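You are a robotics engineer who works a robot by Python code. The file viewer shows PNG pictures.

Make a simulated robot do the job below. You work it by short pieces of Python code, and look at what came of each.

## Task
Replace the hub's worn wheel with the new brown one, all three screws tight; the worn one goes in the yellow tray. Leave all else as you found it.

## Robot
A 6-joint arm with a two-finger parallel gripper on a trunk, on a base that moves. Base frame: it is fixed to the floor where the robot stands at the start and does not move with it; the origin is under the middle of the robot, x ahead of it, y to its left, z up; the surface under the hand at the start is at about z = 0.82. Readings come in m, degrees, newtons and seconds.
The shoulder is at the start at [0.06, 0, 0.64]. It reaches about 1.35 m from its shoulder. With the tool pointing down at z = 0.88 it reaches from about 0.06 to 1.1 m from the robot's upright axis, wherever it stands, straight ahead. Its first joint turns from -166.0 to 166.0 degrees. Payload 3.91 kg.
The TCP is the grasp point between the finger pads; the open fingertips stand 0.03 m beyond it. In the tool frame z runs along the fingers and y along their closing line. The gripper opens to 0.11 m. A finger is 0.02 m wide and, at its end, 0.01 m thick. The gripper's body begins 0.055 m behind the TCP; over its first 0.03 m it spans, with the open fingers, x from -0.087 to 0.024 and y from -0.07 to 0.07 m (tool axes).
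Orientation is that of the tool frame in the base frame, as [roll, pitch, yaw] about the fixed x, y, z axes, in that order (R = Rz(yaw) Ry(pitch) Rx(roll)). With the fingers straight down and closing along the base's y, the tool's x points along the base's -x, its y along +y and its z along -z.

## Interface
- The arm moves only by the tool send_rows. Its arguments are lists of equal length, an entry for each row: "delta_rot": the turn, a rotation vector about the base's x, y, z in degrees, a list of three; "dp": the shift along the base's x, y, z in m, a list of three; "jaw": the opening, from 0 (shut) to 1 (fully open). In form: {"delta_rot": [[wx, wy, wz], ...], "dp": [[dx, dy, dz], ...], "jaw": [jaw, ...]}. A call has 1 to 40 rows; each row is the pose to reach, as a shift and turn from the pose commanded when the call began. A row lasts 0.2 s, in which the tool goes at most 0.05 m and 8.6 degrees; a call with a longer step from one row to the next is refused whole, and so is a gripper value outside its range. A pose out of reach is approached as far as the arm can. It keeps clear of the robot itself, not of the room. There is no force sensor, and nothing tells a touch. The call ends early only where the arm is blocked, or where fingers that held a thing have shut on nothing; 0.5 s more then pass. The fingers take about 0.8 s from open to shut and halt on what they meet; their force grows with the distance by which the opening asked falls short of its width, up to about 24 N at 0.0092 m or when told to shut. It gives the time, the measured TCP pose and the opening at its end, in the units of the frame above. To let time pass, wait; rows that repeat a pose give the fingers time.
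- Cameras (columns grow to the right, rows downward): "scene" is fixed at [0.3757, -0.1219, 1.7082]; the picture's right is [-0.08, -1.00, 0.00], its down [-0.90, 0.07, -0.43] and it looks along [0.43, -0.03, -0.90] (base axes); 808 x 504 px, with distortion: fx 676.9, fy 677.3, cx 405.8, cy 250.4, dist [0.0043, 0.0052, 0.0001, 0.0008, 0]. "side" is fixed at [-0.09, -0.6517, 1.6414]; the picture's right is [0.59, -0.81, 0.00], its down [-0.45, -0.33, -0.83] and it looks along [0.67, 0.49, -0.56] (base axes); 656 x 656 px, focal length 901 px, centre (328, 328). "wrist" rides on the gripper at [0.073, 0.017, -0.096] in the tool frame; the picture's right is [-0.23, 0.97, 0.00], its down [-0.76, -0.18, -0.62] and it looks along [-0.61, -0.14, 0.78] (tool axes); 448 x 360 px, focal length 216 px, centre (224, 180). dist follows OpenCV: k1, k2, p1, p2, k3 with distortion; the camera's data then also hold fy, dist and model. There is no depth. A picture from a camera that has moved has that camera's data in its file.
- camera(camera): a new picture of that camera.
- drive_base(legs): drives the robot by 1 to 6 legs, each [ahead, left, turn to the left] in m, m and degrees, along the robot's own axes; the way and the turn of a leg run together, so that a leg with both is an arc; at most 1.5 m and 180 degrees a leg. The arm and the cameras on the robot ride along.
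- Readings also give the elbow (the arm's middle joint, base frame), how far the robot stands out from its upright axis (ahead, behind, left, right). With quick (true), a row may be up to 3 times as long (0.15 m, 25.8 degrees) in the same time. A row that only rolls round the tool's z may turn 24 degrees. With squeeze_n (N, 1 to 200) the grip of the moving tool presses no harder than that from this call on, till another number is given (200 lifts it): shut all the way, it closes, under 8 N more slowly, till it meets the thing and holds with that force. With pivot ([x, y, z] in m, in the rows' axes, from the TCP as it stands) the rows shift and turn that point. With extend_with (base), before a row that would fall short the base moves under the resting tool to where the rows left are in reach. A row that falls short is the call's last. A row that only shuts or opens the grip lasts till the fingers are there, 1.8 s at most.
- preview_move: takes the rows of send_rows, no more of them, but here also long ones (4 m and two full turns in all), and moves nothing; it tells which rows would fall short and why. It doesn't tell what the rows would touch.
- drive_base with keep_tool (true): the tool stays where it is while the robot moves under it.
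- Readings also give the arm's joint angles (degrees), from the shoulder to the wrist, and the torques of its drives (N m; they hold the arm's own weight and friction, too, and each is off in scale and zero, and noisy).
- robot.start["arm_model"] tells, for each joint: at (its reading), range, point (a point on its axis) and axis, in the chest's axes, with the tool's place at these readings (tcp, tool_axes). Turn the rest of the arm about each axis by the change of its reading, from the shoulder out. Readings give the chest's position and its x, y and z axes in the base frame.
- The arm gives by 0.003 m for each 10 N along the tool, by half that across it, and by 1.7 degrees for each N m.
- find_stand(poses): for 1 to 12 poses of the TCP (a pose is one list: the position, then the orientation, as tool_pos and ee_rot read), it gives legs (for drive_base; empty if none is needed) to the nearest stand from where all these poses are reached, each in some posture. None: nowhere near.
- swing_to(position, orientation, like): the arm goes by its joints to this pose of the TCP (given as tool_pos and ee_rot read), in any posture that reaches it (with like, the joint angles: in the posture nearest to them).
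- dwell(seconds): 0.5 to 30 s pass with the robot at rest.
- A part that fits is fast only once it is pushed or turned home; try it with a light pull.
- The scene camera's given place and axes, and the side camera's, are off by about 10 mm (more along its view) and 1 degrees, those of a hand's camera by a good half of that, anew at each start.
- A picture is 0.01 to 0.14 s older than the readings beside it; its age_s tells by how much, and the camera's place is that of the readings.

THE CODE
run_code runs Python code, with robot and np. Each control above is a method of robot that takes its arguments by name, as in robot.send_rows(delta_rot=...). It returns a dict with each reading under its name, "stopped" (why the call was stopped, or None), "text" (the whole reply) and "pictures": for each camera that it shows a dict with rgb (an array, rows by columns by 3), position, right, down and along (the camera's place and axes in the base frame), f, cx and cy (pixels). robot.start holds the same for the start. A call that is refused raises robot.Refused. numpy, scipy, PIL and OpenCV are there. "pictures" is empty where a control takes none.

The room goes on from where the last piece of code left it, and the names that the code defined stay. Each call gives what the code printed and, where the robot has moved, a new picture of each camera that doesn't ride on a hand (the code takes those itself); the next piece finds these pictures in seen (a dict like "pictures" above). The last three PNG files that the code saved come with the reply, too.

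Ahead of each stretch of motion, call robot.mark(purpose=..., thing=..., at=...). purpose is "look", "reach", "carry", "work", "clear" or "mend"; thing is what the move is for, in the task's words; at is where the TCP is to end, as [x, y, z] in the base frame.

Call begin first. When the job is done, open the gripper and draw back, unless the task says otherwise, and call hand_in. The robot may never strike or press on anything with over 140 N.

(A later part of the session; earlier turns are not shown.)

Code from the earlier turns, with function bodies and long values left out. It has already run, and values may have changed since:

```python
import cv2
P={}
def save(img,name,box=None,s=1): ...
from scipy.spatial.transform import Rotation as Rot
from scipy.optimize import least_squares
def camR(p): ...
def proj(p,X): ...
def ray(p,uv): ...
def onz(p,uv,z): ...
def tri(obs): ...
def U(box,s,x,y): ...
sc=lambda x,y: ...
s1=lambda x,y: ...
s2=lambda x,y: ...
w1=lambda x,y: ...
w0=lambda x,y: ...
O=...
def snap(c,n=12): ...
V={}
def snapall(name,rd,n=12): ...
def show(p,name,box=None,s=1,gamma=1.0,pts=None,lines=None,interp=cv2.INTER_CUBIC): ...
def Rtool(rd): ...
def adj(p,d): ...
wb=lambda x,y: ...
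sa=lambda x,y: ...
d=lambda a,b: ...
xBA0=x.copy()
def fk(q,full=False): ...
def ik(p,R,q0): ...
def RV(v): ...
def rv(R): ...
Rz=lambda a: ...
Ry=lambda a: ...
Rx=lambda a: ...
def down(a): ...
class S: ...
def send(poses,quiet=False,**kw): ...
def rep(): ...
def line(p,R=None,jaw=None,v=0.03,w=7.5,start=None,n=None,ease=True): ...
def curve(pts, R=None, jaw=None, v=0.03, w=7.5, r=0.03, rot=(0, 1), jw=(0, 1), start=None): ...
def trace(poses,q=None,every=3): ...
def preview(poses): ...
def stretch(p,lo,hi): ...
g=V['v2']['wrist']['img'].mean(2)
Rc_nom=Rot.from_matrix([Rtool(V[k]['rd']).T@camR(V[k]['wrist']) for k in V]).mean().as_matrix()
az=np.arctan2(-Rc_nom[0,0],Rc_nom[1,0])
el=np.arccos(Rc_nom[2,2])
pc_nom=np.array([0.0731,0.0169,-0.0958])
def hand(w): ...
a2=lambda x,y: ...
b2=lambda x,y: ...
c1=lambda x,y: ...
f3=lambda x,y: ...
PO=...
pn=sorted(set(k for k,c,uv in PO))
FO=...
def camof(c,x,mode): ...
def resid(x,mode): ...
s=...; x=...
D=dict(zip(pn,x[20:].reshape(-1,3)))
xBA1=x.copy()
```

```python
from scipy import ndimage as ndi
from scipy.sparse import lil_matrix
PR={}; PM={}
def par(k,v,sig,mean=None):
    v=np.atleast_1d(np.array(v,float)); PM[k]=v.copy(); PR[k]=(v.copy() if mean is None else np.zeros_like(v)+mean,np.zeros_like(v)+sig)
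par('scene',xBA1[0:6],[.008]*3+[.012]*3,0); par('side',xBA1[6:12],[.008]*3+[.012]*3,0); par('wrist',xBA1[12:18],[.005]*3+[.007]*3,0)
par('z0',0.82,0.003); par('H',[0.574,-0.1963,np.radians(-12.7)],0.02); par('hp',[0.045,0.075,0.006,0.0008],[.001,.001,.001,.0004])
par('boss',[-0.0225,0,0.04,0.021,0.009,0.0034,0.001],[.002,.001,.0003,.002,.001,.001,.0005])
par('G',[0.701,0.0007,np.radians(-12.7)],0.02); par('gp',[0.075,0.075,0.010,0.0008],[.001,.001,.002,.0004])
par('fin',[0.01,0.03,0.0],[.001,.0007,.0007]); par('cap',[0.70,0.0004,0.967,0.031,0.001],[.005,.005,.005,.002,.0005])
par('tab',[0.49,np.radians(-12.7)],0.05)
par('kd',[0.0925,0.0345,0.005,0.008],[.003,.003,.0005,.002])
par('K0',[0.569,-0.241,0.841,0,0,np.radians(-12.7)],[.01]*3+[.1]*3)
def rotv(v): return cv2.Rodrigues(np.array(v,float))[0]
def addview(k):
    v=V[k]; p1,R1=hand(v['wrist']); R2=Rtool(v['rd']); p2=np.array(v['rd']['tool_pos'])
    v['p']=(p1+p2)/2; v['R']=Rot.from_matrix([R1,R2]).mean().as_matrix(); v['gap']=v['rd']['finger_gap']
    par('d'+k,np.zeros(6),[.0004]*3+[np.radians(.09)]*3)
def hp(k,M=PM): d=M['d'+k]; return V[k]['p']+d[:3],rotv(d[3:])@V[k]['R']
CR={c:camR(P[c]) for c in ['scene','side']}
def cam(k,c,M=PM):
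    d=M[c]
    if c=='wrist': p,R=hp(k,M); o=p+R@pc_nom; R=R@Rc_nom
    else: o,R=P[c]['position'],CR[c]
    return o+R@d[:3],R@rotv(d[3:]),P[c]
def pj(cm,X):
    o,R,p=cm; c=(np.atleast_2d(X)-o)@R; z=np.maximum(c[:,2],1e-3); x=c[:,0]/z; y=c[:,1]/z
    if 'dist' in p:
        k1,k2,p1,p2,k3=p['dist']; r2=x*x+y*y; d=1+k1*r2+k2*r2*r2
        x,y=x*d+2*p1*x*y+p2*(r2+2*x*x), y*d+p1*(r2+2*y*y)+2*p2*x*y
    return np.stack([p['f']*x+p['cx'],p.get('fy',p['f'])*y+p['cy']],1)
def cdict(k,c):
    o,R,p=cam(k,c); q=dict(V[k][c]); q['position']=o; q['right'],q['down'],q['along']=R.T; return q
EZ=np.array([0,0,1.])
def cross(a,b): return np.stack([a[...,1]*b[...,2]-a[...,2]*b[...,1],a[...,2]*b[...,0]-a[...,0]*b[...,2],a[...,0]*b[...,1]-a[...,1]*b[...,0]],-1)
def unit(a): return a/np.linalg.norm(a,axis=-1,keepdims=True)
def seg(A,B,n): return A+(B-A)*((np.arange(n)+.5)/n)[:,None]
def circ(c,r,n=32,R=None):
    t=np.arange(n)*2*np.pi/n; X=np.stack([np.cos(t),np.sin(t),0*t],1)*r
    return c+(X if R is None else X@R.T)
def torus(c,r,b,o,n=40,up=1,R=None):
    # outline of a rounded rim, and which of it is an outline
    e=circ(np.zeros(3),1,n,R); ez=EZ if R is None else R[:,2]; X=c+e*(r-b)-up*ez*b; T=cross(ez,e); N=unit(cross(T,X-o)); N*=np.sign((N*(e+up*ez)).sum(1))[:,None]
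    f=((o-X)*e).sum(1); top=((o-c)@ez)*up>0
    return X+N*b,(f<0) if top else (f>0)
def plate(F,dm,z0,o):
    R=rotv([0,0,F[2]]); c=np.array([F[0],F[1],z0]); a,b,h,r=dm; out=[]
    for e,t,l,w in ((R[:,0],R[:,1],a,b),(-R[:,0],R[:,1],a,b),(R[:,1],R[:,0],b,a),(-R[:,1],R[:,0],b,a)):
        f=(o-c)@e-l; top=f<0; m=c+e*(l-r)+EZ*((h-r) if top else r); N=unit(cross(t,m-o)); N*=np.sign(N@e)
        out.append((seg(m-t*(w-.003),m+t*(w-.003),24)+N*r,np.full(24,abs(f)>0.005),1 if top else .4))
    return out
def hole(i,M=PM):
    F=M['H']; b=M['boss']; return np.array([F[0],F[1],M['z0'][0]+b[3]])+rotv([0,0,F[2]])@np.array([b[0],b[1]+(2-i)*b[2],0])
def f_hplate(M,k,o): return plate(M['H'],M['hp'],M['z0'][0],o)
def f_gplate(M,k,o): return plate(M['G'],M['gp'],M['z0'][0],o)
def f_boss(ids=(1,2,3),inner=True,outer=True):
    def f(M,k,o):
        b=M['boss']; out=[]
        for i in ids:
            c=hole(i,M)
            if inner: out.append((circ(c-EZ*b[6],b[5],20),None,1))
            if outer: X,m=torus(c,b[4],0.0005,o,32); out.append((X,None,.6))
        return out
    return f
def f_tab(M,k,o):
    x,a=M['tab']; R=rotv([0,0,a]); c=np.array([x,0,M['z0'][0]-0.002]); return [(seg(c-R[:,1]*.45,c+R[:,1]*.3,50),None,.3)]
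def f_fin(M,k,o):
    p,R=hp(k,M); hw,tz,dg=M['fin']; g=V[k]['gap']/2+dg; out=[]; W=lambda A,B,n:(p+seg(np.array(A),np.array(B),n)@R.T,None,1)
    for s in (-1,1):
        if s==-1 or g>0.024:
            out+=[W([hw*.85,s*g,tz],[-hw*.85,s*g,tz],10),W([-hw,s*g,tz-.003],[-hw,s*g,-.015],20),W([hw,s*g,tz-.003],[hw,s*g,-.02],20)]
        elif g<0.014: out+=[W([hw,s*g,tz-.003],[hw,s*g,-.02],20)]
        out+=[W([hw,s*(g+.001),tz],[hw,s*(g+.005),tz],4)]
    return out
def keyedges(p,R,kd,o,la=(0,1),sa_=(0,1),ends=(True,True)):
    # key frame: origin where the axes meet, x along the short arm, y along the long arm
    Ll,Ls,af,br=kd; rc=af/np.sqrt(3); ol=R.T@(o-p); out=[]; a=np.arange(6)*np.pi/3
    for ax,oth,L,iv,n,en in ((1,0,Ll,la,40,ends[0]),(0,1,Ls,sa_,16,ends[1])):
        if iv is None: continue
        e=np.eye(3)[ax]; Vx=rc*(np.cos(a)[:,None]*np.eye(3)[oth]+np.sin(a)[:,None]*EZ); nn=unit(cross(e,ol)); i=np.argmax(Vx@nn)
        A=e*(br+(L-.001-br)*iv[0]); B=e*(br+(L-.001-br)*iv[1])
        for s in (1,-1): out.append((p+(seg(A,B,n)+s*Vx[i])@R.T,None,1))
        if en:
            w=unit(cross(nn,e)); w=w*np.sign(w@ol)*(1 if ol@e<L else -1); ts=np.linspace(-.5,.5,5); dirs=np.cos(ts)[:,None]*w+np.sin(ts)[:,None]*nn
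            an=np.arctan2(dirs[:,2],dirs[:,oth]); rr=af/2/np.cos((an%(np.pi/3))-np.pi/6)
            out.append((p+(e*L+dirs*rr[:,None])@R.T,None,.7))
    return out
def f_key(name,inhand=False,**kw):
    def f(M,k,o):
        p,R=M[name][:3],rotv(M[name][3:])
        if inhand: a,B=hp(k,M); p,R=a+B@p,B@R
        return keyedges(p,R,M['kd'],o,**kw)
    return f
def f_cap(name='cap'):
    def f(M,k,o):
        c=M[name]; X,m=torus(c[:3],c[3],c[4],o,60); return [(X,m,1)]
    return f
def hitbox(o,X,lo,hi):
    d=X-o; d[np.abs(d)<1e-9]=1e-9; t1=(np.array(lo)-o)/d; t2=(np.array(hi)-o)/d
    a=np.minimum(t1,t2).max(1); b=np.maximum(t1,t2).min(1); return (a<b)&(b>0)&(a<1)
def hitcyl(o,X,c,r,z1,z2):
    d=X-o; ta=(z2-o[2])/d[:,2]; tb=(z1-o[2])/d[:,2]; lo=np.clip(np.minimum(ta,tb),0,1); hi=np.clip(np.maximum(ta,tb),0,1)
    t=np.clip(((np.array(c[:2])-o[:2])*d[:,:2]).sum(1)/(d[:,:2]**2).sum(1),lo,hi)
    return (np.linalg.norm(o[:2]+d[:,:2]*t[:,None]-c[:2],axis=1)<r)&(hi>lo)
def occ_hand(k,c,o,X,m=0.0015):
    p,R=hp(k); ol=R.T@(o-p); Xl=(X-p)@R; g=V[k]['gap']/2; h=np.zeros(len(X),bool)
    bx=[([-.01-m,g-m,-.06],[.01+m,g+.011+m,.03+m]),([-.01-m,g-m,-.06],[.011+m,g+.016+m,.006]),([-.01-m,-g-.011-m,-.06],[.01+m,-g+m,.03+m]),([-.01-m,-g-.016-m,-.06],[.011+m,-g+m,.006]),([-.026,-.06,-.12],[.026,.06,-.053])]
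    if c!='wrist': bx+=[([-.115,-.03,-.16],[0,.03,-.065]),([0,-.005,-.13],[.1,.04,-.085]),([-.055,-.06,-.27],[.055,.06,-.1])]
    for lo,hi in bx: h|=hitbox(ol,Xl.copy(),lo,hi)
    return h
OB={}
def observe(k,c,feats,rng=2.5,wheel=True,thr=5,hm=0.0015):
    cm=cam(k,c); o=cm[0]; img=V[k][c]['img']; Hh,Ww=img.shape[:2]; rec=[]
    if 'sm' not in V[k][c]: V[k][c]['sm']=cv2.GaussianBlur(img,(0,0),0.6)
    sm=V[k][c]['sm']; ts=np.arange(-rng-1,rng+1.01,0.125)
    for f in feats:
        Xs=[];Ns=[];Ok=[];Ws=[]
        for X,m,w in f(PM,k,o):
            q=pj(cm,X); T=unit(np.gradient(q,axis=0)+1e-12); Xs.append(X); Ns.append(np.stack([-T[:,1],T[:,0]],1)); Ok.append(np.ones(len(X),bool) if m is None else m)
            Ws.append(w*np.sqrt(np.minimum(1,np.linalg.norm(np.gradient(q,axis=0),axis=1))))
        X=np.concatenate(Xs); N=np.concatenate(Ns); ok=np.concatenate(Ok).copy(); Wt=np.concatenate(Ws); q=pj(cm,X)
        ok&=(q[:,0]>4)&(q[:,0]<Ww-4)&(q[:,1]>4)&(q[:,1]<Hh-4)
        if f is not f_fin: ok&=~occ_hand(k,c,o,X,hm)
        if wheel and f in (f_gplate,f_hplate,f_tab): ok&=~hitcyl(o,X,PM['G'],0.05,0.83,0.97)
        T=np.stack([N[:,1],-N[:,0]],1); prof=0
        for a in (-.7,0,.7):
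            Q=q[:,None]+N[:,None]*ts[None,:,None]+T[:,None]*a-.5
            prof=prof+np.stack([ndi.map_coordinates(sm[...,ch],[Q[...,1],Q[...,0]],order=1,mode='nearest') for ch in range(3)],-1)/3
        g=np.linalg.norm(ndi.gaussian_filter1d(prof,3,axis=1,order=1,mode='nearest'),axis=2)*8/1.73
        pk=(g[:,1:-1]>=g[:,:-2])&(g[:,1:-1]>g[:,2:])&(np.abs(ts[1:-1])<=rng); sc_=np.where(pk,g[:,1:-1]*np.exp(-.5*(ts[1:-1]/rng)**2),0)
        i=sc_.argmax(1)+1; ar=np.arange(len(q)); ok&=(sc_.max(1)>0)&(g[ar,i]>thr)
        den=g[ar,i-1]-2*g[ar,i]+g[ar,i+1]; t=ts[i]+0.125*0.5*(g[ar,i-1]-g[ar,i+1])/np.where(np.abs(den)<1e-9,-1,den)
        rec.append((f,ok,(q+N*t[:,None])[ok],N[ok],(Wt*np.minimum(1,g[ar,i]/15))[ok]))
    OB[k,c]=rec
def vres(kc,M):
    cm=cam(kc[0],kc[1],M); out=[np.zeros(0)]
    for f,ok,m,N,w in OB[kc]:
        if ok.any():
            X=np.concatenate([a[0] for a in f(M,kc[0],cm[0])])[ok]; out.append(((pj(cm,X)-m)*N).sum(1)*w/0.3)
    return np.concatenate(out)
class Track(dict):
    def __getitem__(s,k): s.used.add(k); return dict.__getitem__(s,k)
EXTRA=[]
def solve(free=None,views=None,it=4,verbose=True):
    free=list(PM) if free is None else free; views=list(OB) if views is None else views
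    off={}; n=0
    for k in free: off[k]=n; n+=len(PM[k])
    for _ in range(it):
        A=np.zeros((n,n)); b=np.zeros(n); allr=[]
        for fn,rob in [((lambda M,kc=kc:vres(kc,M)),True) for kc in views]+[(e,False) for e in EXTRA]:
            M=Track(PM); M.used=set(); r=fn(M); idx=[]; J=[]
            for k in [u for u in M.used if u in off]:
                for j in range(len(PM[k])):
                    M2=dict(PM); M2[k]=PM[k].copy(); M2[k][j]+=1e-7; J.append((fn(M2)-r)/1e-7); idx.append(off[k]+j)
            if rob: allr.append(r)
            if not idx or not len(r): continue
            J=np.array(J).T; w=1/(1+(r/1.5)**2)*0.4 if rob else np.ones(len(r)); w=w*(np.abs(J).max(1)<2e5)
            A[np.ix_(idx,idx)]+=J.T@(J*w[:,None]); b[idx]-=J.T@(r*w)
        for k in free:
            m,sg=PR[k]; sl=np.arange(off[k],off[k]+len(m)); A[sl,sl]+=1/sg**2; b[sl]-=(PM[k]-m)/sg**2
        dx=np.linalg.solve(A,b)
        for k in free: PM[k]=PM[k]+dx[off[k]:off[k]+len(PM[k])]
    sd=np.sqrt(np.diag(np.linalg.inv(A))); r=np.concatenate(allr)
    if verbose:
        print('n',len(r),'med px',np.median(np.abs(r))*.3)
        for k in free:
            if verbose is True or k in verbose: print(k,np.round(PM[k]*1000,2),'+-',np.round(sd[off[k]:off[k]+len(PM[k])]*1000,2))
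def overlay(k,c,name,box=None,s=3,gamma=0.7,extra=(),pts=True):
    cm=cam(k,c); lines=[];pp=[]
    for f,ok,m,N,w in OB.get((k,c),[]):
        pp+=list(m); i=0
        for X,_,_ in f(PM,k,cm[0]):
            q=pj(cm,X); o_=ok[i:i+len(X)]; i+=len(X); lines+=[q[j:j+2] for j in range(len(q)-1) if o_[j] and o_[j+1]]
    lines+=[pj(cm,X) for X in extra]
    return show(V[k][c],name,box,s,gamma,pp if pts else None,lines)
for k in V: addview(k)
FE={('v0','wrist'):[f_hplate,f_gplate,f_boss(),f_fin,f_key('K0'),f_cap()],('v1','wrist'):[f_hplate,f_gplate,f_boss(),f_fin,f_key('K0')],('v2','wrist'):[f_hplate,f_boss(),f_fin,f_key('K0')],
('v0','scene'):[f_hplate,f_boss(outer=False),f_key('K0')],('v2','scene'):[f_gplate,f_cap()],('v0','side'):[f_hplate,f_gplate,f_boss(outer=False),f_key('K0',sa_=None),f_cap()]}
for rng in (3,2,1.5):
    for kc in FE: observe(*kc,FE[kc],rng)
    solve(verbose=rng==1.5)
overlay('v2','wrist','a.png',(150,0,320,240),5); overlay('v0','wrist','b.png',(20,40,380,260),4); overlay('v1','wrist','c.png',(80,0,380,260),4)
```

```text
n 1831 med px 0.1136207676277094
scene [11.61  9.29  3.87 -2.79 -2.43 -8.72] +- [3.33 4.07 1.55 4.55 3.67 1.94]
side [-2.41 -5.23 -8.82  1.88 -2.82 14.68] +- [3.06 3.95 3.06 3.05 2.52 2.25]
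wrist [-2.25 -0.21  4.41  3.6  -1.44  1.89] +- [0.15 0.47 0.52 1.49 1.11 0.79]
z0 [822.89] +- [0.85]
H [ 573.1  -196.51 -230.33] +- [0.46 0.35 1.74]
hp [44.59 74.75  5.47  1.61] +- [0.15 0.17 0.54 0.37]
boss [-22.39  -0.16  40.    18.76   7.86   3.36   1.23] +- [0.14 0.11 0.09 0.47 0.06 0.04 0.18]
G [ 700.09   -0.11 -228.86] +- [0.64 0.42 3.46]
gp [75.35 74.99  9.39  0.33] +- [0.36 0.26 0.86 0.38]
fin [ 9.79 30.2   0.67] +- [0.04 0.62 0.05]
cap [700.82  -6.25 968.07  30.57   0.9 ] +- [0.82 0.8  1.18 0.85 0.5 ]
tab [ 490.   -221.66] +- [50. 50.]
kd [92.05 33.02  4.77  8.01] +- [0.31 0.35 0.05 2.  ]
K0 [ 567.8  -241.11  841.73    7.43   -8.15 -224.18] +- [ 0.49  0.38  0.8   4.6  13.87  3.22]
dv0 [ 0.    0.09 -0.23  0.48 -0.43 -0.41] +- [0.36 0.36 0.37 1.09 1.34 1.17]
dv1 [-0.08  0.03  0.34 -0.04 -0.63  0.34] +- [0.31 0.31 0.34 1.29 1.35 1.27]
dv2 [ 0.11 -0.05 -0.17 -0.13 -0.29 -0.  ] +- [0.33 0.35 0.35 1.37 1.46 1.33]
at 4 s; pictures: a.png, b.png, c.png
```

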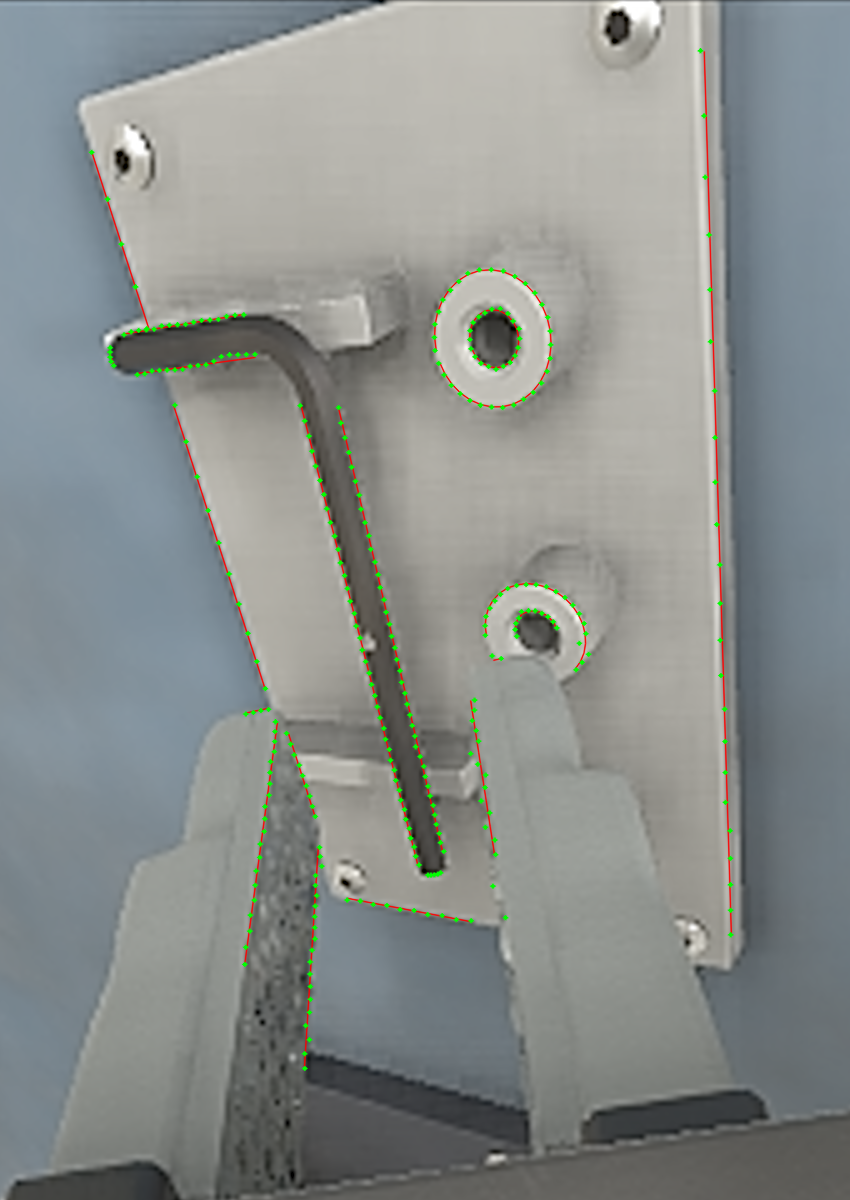

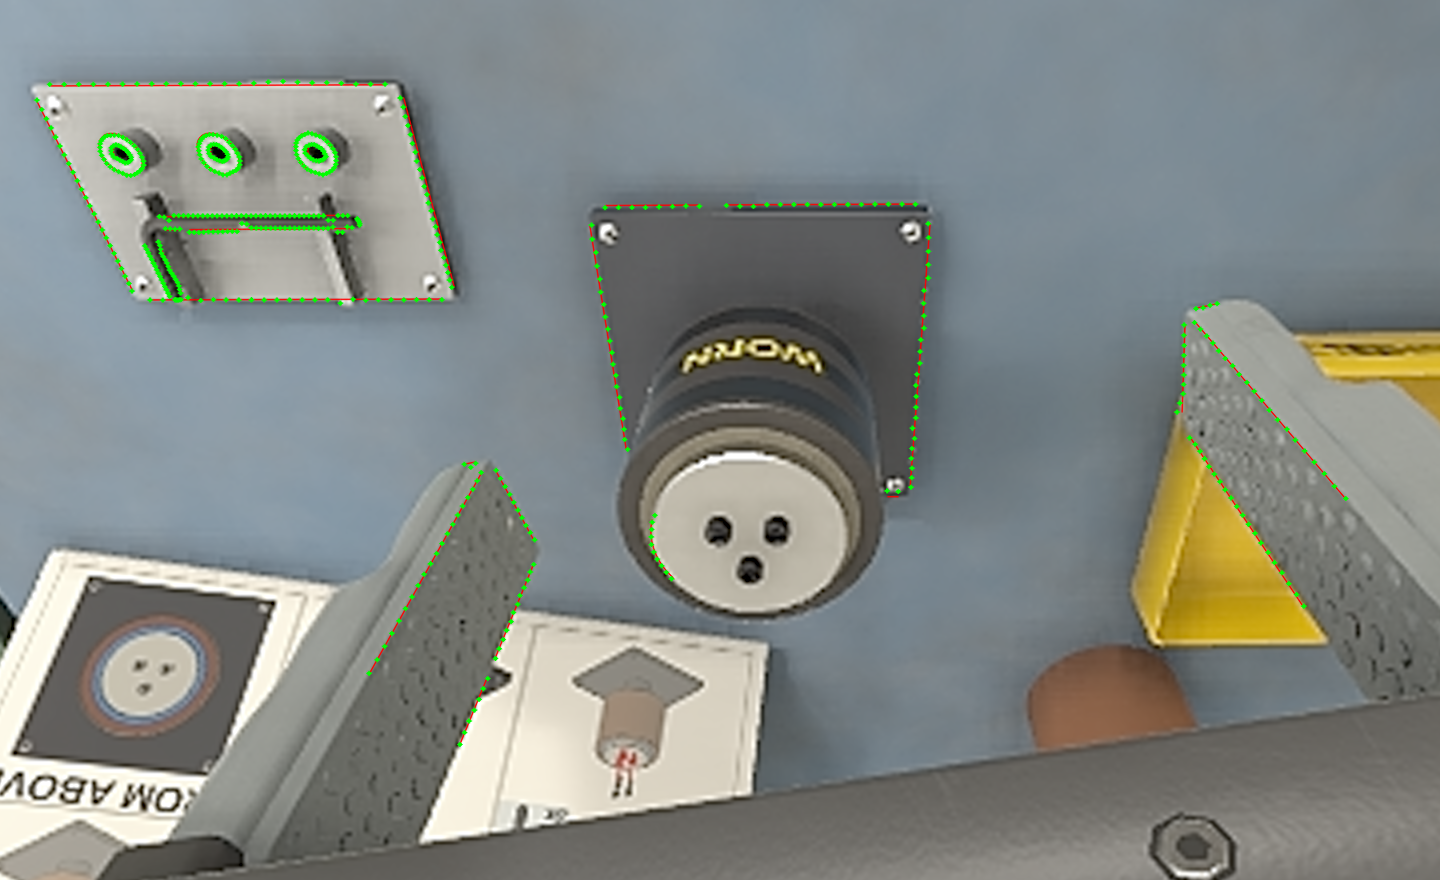

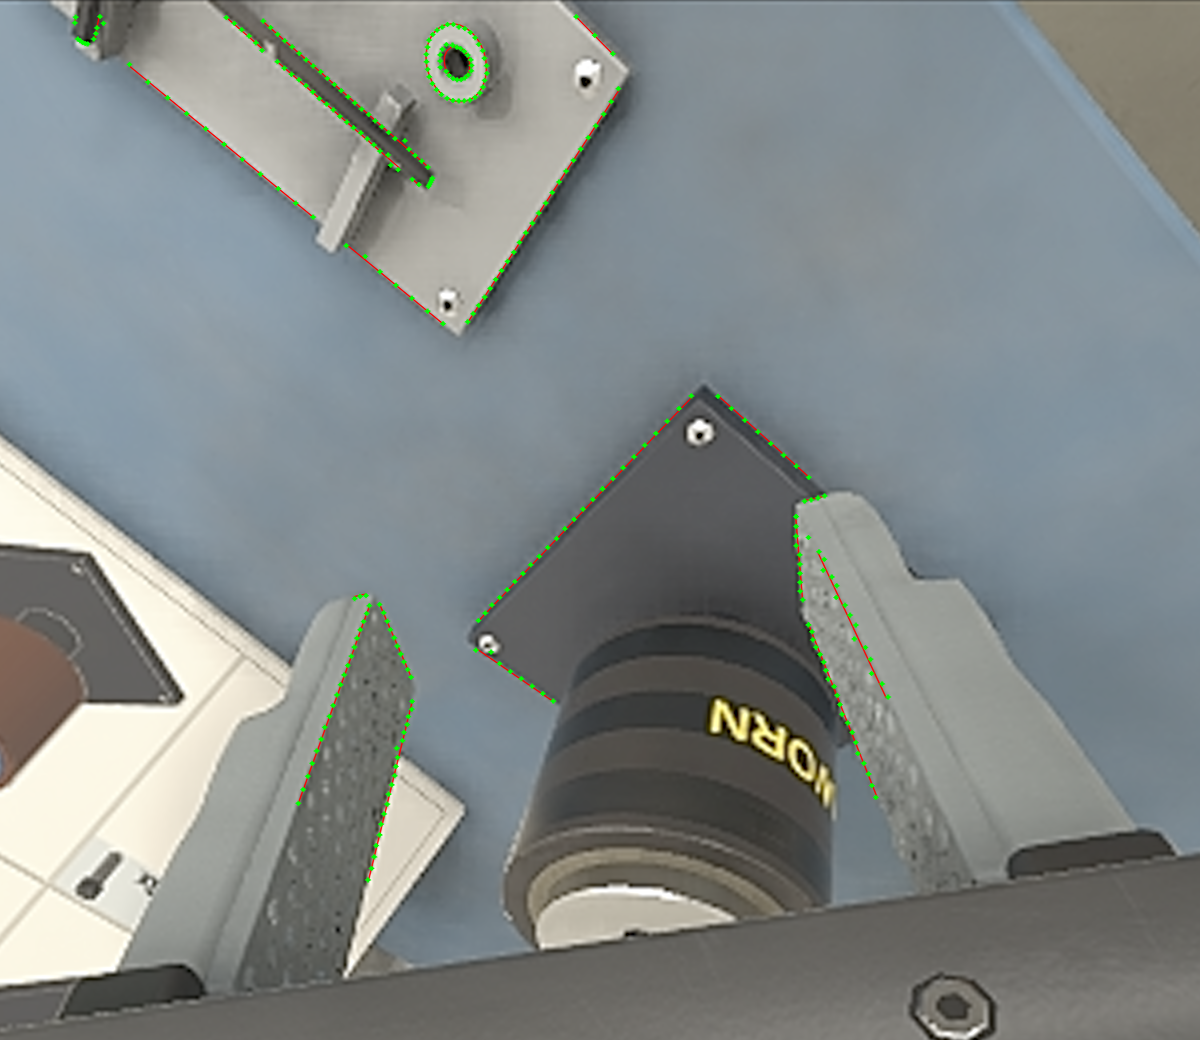

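```python
def f_hplate(M,k,o): return [(X,m&(w==1),w) for X,m,w in plate(M['H'],M['hp'],M['z0'][0],o)]
def prep(p): p['sm']=cv2.GaussianBlur(p['img'],(0,0),0.6)
par('cap',[0.70,0.0,0.968,0.0325,0.001],[.005,.005,.005,.002,.0005])
FE={('v0','wrist'):[f_hplate,f_gplate,f_boss(),f_fin,f_key('K0',sa_=None),f_cap()],('v1','wrist'):[f_hplate,f_gplate,f_boss(),f_fin,f_key('K0')],('v2','wrist'):[f_hplate,f_boss(),f_fin,f_key('K0')],
('v0','scene'):[f_hplate,f_boss(outer=False),f_key('K0')],('v2','scene'):[f_gplate,f_cap()],('v0','side'):[f_hplate,f_gplate,f_boss(outer=False),f_key('K0',sa_=None),f_cap()]}
for rng in (3,2,1.5):
    for kc in FE: observe(*kc,FE[kc],rng)
    solve(verbose=rng==1.5)
def offs(k):
    p,R=hp(k); S.dp=p-S.p; S.dR=R@S.R.T; print('offset mm',np.round(S.dp*1000,2),np.round(rv(S.dR),2))
def C_(p,R=None): return (np.array(p)-S.dp,None if R is None else S.dR.T@R)
offs('v2')
Kp,KR=PM['K0'][:3],rotv(PM['K0'][3:])
yawK=np.degrees(PM['K0'][5])
Rpick=Rz(yawK)@Ry(-30)@down(90)
ppick=Kp+KR[:,1]*0.025-Rpick[:,2]*0.026
print(ppick)
send(line(*C_(ppick-Rpick[:,2]*0.009,Rpick),jaw=0.0125/0.11,v=0.01))
def look(k,n=12,all=True):
    if all: snapall(k,S.rd,n)
    else: V[k]={'wrist':snap('wrist',n),'rd':{a:v for a,v in S.rd.items() if a!='pictures'}}
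    V[k]['cmd']=(S.p.copy(),S.R.copy()); addview(k)
def fit(k,feats,free=(),rngs=(3,2,1.5),verbose=True,**kw):
    if not isinstance(feats,dict): feats={'wrist':feats}
    for i,rng in enumerate(rngs):
        for c in feats: FE[k,c]=feats[c]; observe(k,c,feats[c],rng,**kw)
        solve(['d'+k]+list(free),[(k,c) for c in feats],verbose=verbose if i==len(rngs)-1 else False)
look('v3'); fit('v3',[f_hplate,f_boss(),f_fin,f_key('K0')]); offs('v3')
overlay('v3','wrist','a.png',(130,0,330,240),5)
```

```text
n 1691 med px 0.09816705168466114
scene [ 8.42  6.64  3.29 -6.1   1.22 -9.48] +- [2.79 3.15 1.4  3.66 3.17 1.68]
side [-3.36 -3.32 -0.31  2.23 -2.61 12.26] +- [3.01 3.45 2.6  2.76 2.48 2.  ]
wrist [-2.29  0.19  4.18  5.67 -1.27  1.66] +- [0.15 0.48 0.52 1.55 1.1  0.79]
z0 [820.81] +- [0.88]
H [ 572.24 -196.69 -229.69] +- [1.   0.42 1.78]
hp [44.91 74.91  7.18  0.69] +- [0.89 0.15 0.55 0.39]
boss [-22.17  -0.01  39.91  21.58   7.84   3.35   1.15] +- [0.91 0.12 0.09 0.57 0.06 0.04 0.18]
G [ 700.2    -0.33 -226.91] +- [0.64 0.42 3.34]
gp [75.13 75.1  10.29  0.69] +- [0.35 0.26 0.82 0.39]
fin [ 9.8  30.02  0.69] +- [0.04 0.62 0.05]
cap [700.33  -0.38 969.91  35.91   0.93] +- [0.62 0.39 0.9  0.17 0.49]
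tab [ 490.   -221.66] +- [50. 50.]
kd [91.88 32.81  4.77  8.  ] +- [0.31 0.38 0.05 2.  ]
K0 [ 567.17 -241.14  842.45    4.04  -12.72 -225.1 ] +- [ 0.51  0.38  0.81  5.07 15.16  3.31]
dv0 [ 0.    0.01 -0.01 -0.11 -0.28 -0.51] +- [0.36 0.36 0.36 1.1  1.33 1.18]
dv1 [-0.07 -0.06  0.21 -0.66  0.03  0.43] +- [0.31 0.31 0.35 1.31 1.35 1.28]
dv2 [ 0.08  0.07 -0.22  0.29  0.35  0.06] +- [0.33 0.35 0.35 1.38 1.46 1.34]
offset mm [-5.86  0.39  3.74] [-0.02 -0.04 -0.11]
[ 0.5601 -0.2139  0.8651]
t 6.0 pos [0.5576, -0.2121, 0.87] err mm [-4.   1.2  0.8] rot err [-0.07  0.18 -0.21] gap 0.0139 
   q [25.7, -12.1, 0.0, 126.1, 10.4, 37.2, -109.4] tau [0.15, -11.52, -0.93, -21.6, 0.31, -0.84, 0.07]
n 220 med px 0.18092224986379693
dv3 [-0.88 -0.38  0.24 -0.15 -0.6  -0.84] +- [0.15 0.08 0.2  1.29 1.41 1.16]
offset mm [-4.91 -0.36  1.01] [-0.08  0.1  -0.29]
at 6 s; pictures: scene, side, a.png
```

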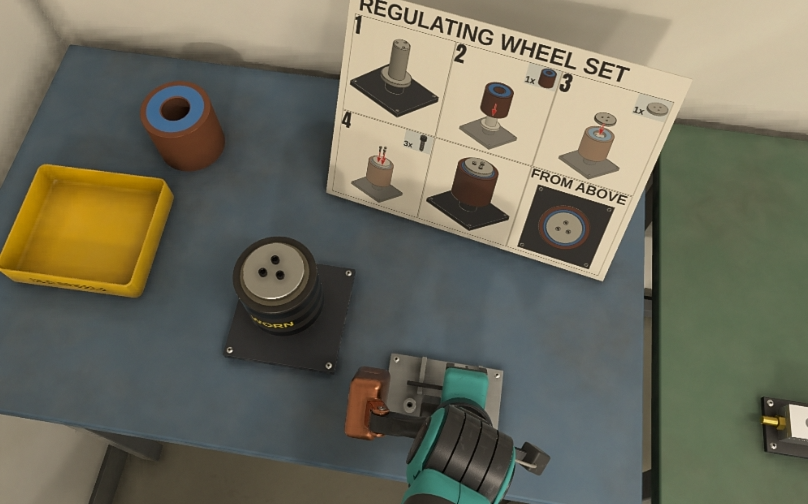

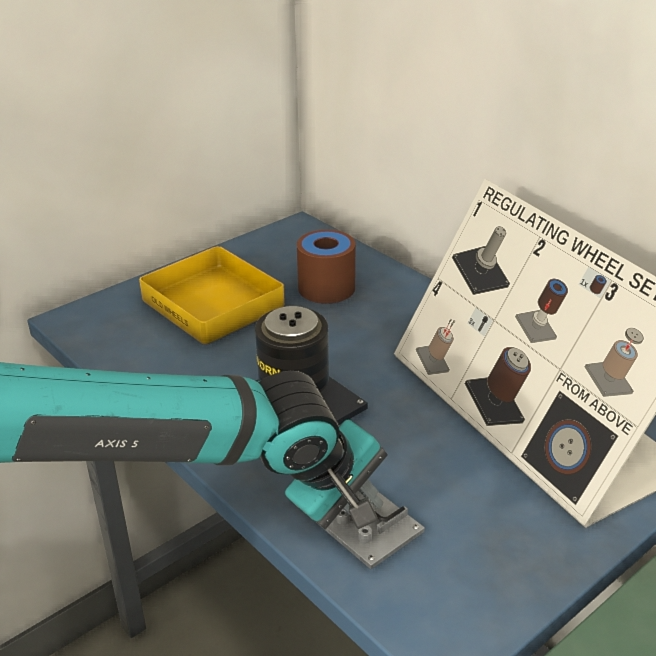

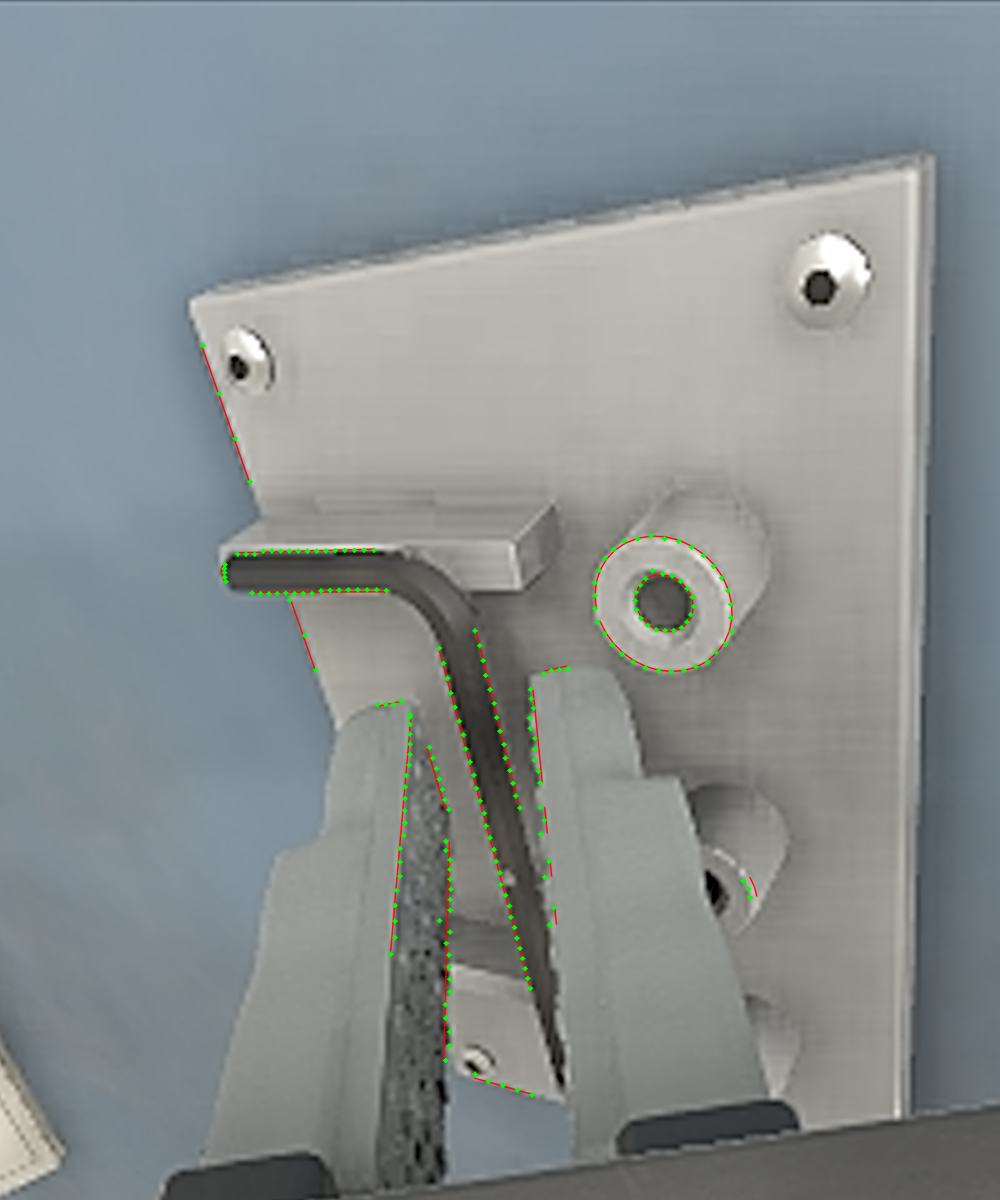

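```python
def addview(k):
    v=V[k]; p1,R1=hand(v['wrist']); R2=Rtool(v['rd']); p2=np.array(v['rd']['tool_pos'])
    v['p']=(p1+p2)/2; v['R']=Rot.from_matrix([R1,R2]).mean().as_matrix(); v['gap']=v['rd']['finger_gap']
    par('d'+k,np.zeros(6),[.0004]*3+[np.radians(.09)]*3); par('g'+k,0,0.0005)
for k in V: par('g'+k,0,0.0005)
def f_fin(M,k,o):
    p,R=hp(k,M); hw,tz,dg=M['fin']; g0=V[k]['gap']/2; g=g0+dg+M['g'+k][0]; out=[]; W=lambda A,B,n:(p+seg(np.array(A),np.array(B),n)@R.T,None,1)
    for s in (-1,1):
        if (s==-1 and g0>0.01) or g0>0.024:
            out+=[W([hw*.85,s*g,tz],[-hw*.85,s*g,tz],10),W([-hw,s*g,tz-.003],[-hw,s*g,-.015],20),W([hw,s*g,tz-.003],[hw,s*g,-.02],20)]
        elif g0<0.014: out+=[W([hw,s*g,tz-.003],[hw,s*g,-.02],20)]
        out+=[W([hw,s*(g+.001),tz],[hw,s*(g+.005),tz],4)]
    return out
for kc in FE: FE[kc]=[f_fin if f.__name__=='f_fin' else f for f in FE[kc]]
def glob(rngs=(2,1.5),verbose=True):
    for i,rng in enumerate(rngs):
        for kc in FE: observe(*kc,FE[kc],rng)
        solve(verbose=verbose if i==len(rngs)-1 else False)
glob()
for k in V:
    p,R=hp(k); p1,R1=hand(V[k]['wrist']); print(k,np.round((p1-p)*1000,2),np.round(rv(R1@R.T),2),np.round((V[k]['rd']['tool_pos']-p)*1000,2),np.round(rv(Rtool(V[k]['rd'])@R.T),2))
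offs('v3')
Kp,KR=PM['K0'][:3],rotv(PM['K0'][3:]); p,R=hp('v3'); print('key in hand',R.T@(Kp-p),'\n',R.T@KR)
print([robot.camera(camera='wrist')['pictures']['wrist']['position'] for i in range(3)])
overlay('v0','wrist','b.png',(160,120,260,210),10)
```

```text
n 1886 med px 0.10020738426348796
scene [ 8.39  6.51  3.83 -5.99  1.11 -8.92] +- [2.77 3.12 2.26 3.62 3.15 1.6 ]
side [-3.67 -2.82  0.48  2.78 -2.24 12.62] +- [2.94 3.41 3.16 2.74 2.42 1.94]
wrist [-2.08  0.17  4.35  5.02 -2.51  2.12] +- [0.13 0.48 1.27 1.42 0.99 0.75]
z0 [820.85] +- [1.]
H [ 572.57 -196.45 -230.28] +- [1.12 0.5  1.63]
hp [44.9  74.89  7.08  0.66] +- [0.89 0.17 0.55 0.39]
boss [-22.13  -0.02  39.89  21.61   7.85   3.35   1.27] +- [0.91 0.12 0.1  0.56 0.05 0.04 0.14]
G [ 700.58   -0.28 -227.46] +- [0.75 0.41 3.31]
gp [75.07 75.06 10.4   0.69] +- [0.36 0.26 0.82 0.39]
fin [ 9.77 29.81  0.48] +- [0.09 0.62 0.32]
cap [700.67  -0.35 969.93  35.89   0.94] +- [0.71 0.38 1.1  0.18 0.49]
tab [ 490.   -221.66] +- [50. 50.]
kd [91.81 32.43  4.74  8.  ] +- [0.31 0.32 0.04 2.  ]
K0 [ 567.56 -240.91  842.27    5.43  -24.89 -224.23] +- [ 0.75  0.49  0.93  4.37 11.18  2.85]
dv0 [ 0.1   0.08 -0.07  0.65 -0.67 -0.05] +- [0.35 0.36 0.36 1.09 1.32 1.15]
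dv1 [ 0.07 -0.02  0.17 -0.47  0.01  0.63] +- [0.3  0.31 0.35 1.28 1.34 1.27]
dv2 [ 0.4   0.17 -0.3   0.18  0.46  0.57] +- [0.27 0.27 0.29 1.34 1.42 1.22]
dv3 [-0.56 -0.22  0.19 -0.41 -0.52 -0.33] +- [0.28 0.28 0.31 1.36 1.47 1.35]
gv0 [0.08] +- [0.36]
gv1 [0.14] +- [0.25]
gv2 [0.12] +- [0.26]
gv3 [-0.09] +- [0.28]
v0 [-0.62 -0.09  0.31] [-0.08  0.1  -0.02] [ 0.42 -0.07 -0.16] [ 0.   -0.02  0.03]
v1 [ 0.07 -0.39 -0.19] [ 0.08 -0.06  0.01] [-0.2   0.43 -0.15] [-0.02  0.06 -0.08]
v2 [-0.09 -0.84  0.13] [-0.03  0.02 -0.05] [-0.71  0.51  0.48] [ 0.01 -0.07 -0.02]
v3 [ 0.49 -0.93 -0.27] [ 0.02 -0.01 -0.01] [ 0.63  1.36 -0.12] [0.02 0.07 0.05]
offset mm [-4.59 -0.2   0.97] [-0.1   0.11 -0.26]
key in hand [ 0.0243 -0.0004  0.0324] 
 [[-0.0033 -0.9999  0.0101]
 [-0.8788 -0.0019 -0.4771]
 [ 0.4771 -0.0105 -0.8788]]
[array([ 0.4802, -0.2714,  0.9446]), array([ 0.4802, -0.2714,  0.9446]), array([ 0.4802, -0.2714,  0.9446])]
at 6 s; pictures: b.png
```

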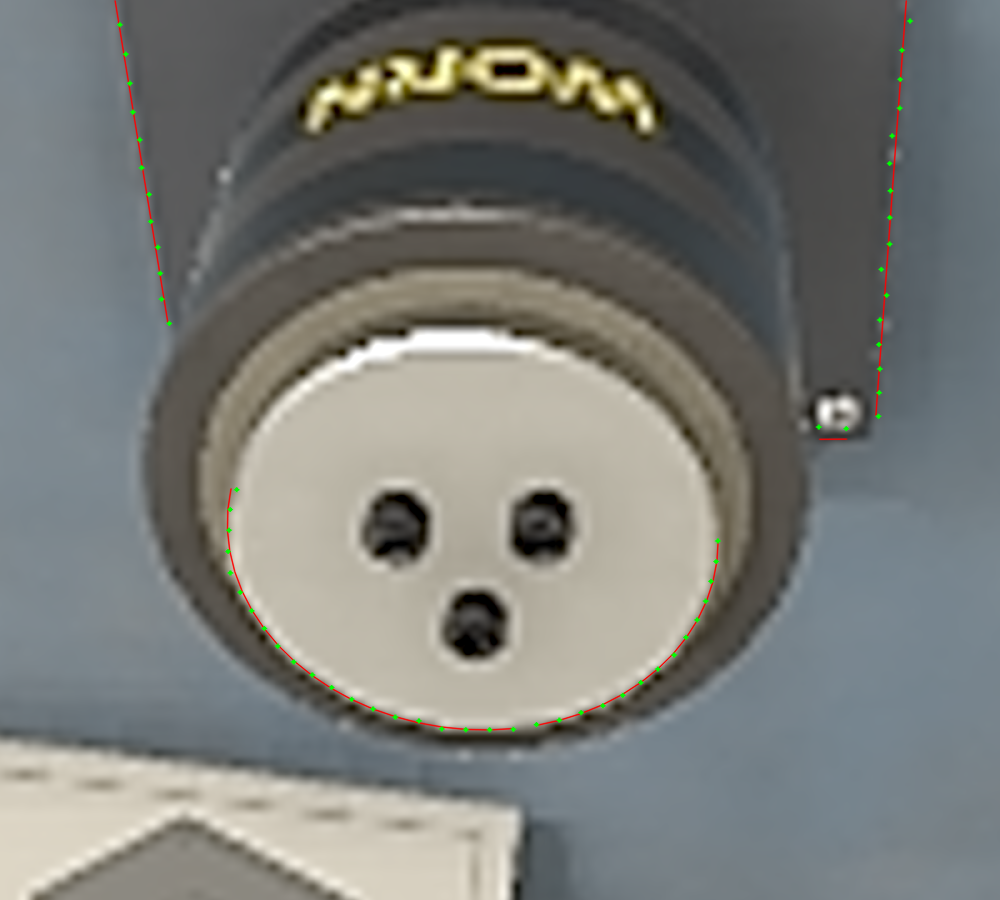

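```python
ppick=Kp+KR[:,1]*0.0243-Rpick[:,2]*0.026
L=line(*C_(ppick,Rpick),v=0.004)
L+=[(L[-1][0],L[-1][1],0.0)]
send(L)
look('v4'); p,R=hp('v4'); par('Kb',np.r_[R.T@(Kp-p),Rot.from_matrix(R.T@KR).as_rotvec()],[.003,.0003,.002,.05,.05,.05]); PR['Kb'][0][1]=0
fit('v4',[f_hplate,f_boss(),f_fin,f_key('Kb',True)],['Kb','gv4']); offs('v4')
print(rotv(PM['Kb'][3:]))
overlay('v4','wrist','a.png',(130,0,330,240),5)
```

```text
t 7.3 pos [0.5609, -0.2165, 0.8645] err mm [-4.  -2.4  0.5] rot err [-0.04 -0.11  0.34] gap 0.0045 
   q [25.8, -11.6, 0.0, 126.3, 11.5, 36.2, -110.8] tau [0.0, -12.12, -0.28, -20.77, 0.27, -0.93, 0.03]
n 178 med px 0.15114502044196873
dv4 [ 0.49  0.07  0.32 -0.2  -0.61 -0.36] +- [0.13 0.13 0.19 1.41 1.44 1.44]
Kb [   23.67     0.33    24.46  1968.76 -1920.44   567.73] +- [ 0.68  0.24  1.51 36.46 14.08 32.23]
gv4 [0.28] +- [0.05]
offset mm [-3.36 -1.29  0.7 ] [-0.1  -0.08  0.23]
[[ 0.0109 -0.9986  0.0519]
 [-0.8663 -0.0354 -0.4983]
 [ 0.4994 -0.0395 -0.8655]]
at 7 s; pictures: scene, side, a.png
```

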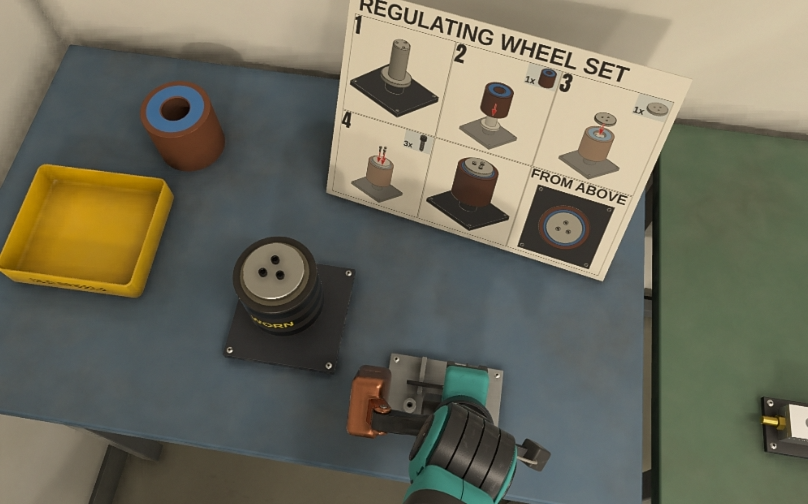

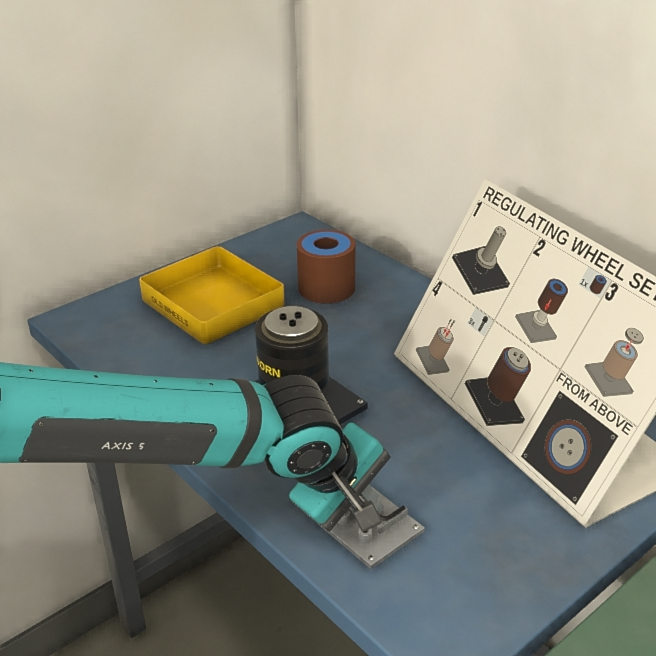

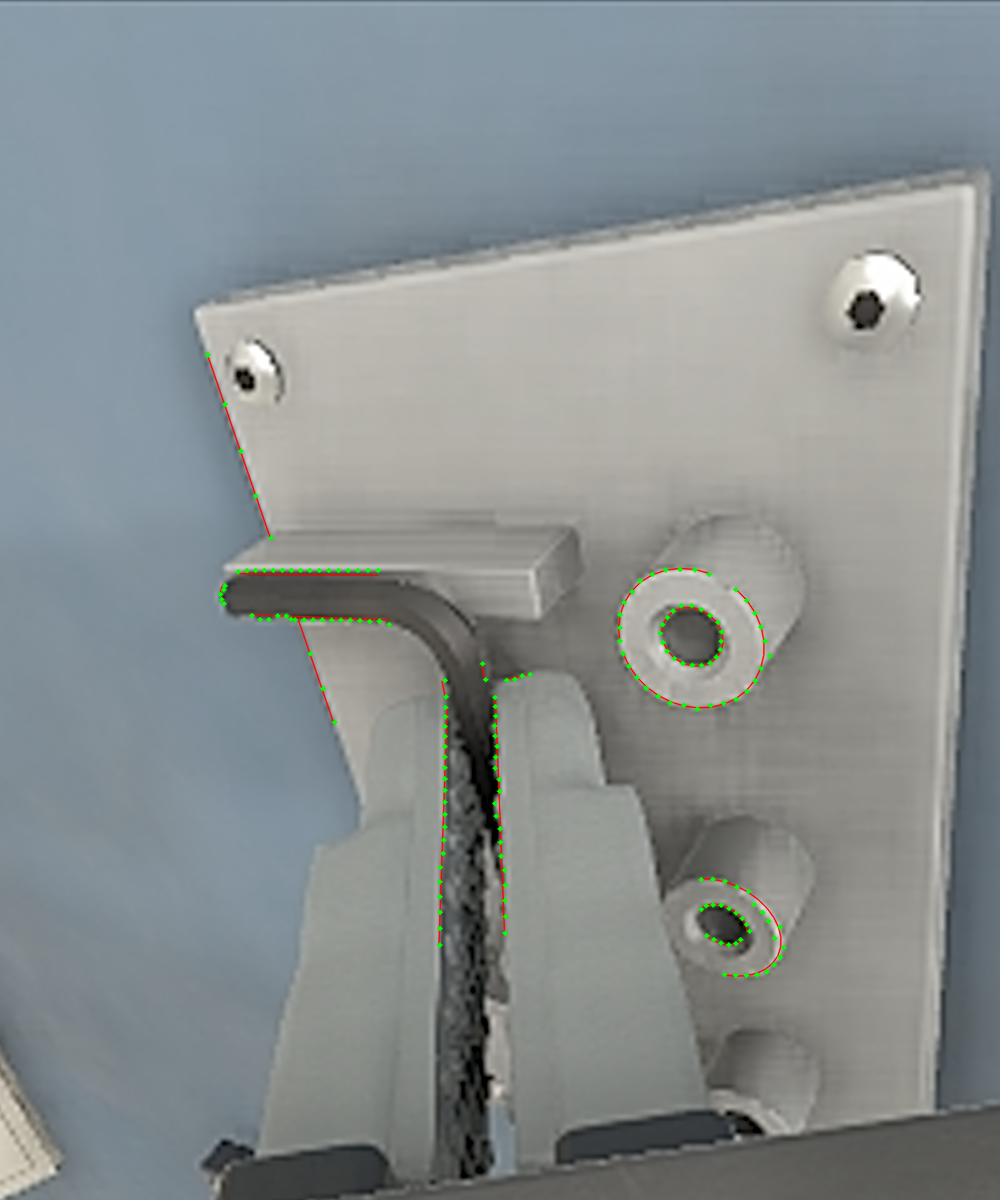

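```python
RKb=np.array([[0,-1,0],[-np.sqrt(.75),0,-.5],[.5,0,-np.sqrt(.75)]])
par('Kb',np.r_[0.0243,0,0.0255,Rot.from_matrix(RKb).as_rotvec()],[.002,.0002,.001,.02,.02,.02])
yawH=np.degrees(PM['H'][2])
Rst=Rz(yawH-90)@Ry(60)@down(90); print(Rst@RKb)
tipb=PM['Kb'][:3]+RKb[:,0]*PM['kd'][1]
pst=hole(2)+EZ*0.007-Rst@tipb
pc_,Rc_=C_(pst,Rst)
L=curve([S.p+[0,0,0.045],pc_+[0,0,0.02],pc_],Rc_,v=0.015,w=8,rot=(.13,.85),r=.02)
print(len(L),np.round([ (p+R@tipb)[2] for p,R,j in L],3))
robot.mark(purpose='carry',thing='hex key',at=[float(v) for v in pst-EZ*0.02])
send(L)
look('v5'); fit('v5',[f_hplate,f_gplate,f_boss((1,3)),f_fin,f_key('Kb',True,la=None)],['Kb','gv5']); offs('v5')
print(rotv(PM['Kb'][3:]))
overlay('v5','wrist','a.png',(120,20,380,240),5)
show(V['v5']['scene'],'b.png',(370,320,520,450),8)
```

```text
[[-0.      0.9736 -0.2283]
 [-0.     -0.2283 -0.9736]
 [-1.     -0.      0.    ]]
18 [0.849 0.849 0.847 0.846 0.844 0.844 0.844 0.844 0.845 0.847 0.849 0.852 0.856 0.859 0.859 0.859 0.856 0.849]
t 11.5 pos [0.5697, -0.2184, 0.895] err mm [-3.3 -1.2  1.1] rot err [ 0.02 -0.01 -0.17] gap 0.0045 
   q [39.9, 5.8, 0.0, 113.2, 51.2, 95.4, -38.2] tau [0.85, -29.64, -0.93, -19.38, 1.06, 0.45, -0.23]
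n 262 med px 0.11336201331312479
dv5 [ 0.02 -0.02  0.14 -0.7  -0.79 -0.06] +- [0.12 0.11 0.19 0.96 1.13 0.96]
Kb [   22.99    -0.01    25.31  1929.03 -1921.72   516.52] +- [ 0.34  0.19  0.78 16.78  8.83 17.91]
gv5 [0.3] +- [0.05]
offset mm [-3.12 -1.46  1.69] [-0.04 -0.01 -0.13]
[[ 0.0038 -1.     -0.0002]
 [-0.8652 -0.0032 -0.5015]
 [ 0.5015  0.0021 -0.8652]]
at 11 s; pictures: scene, side, a.png, b.png
```

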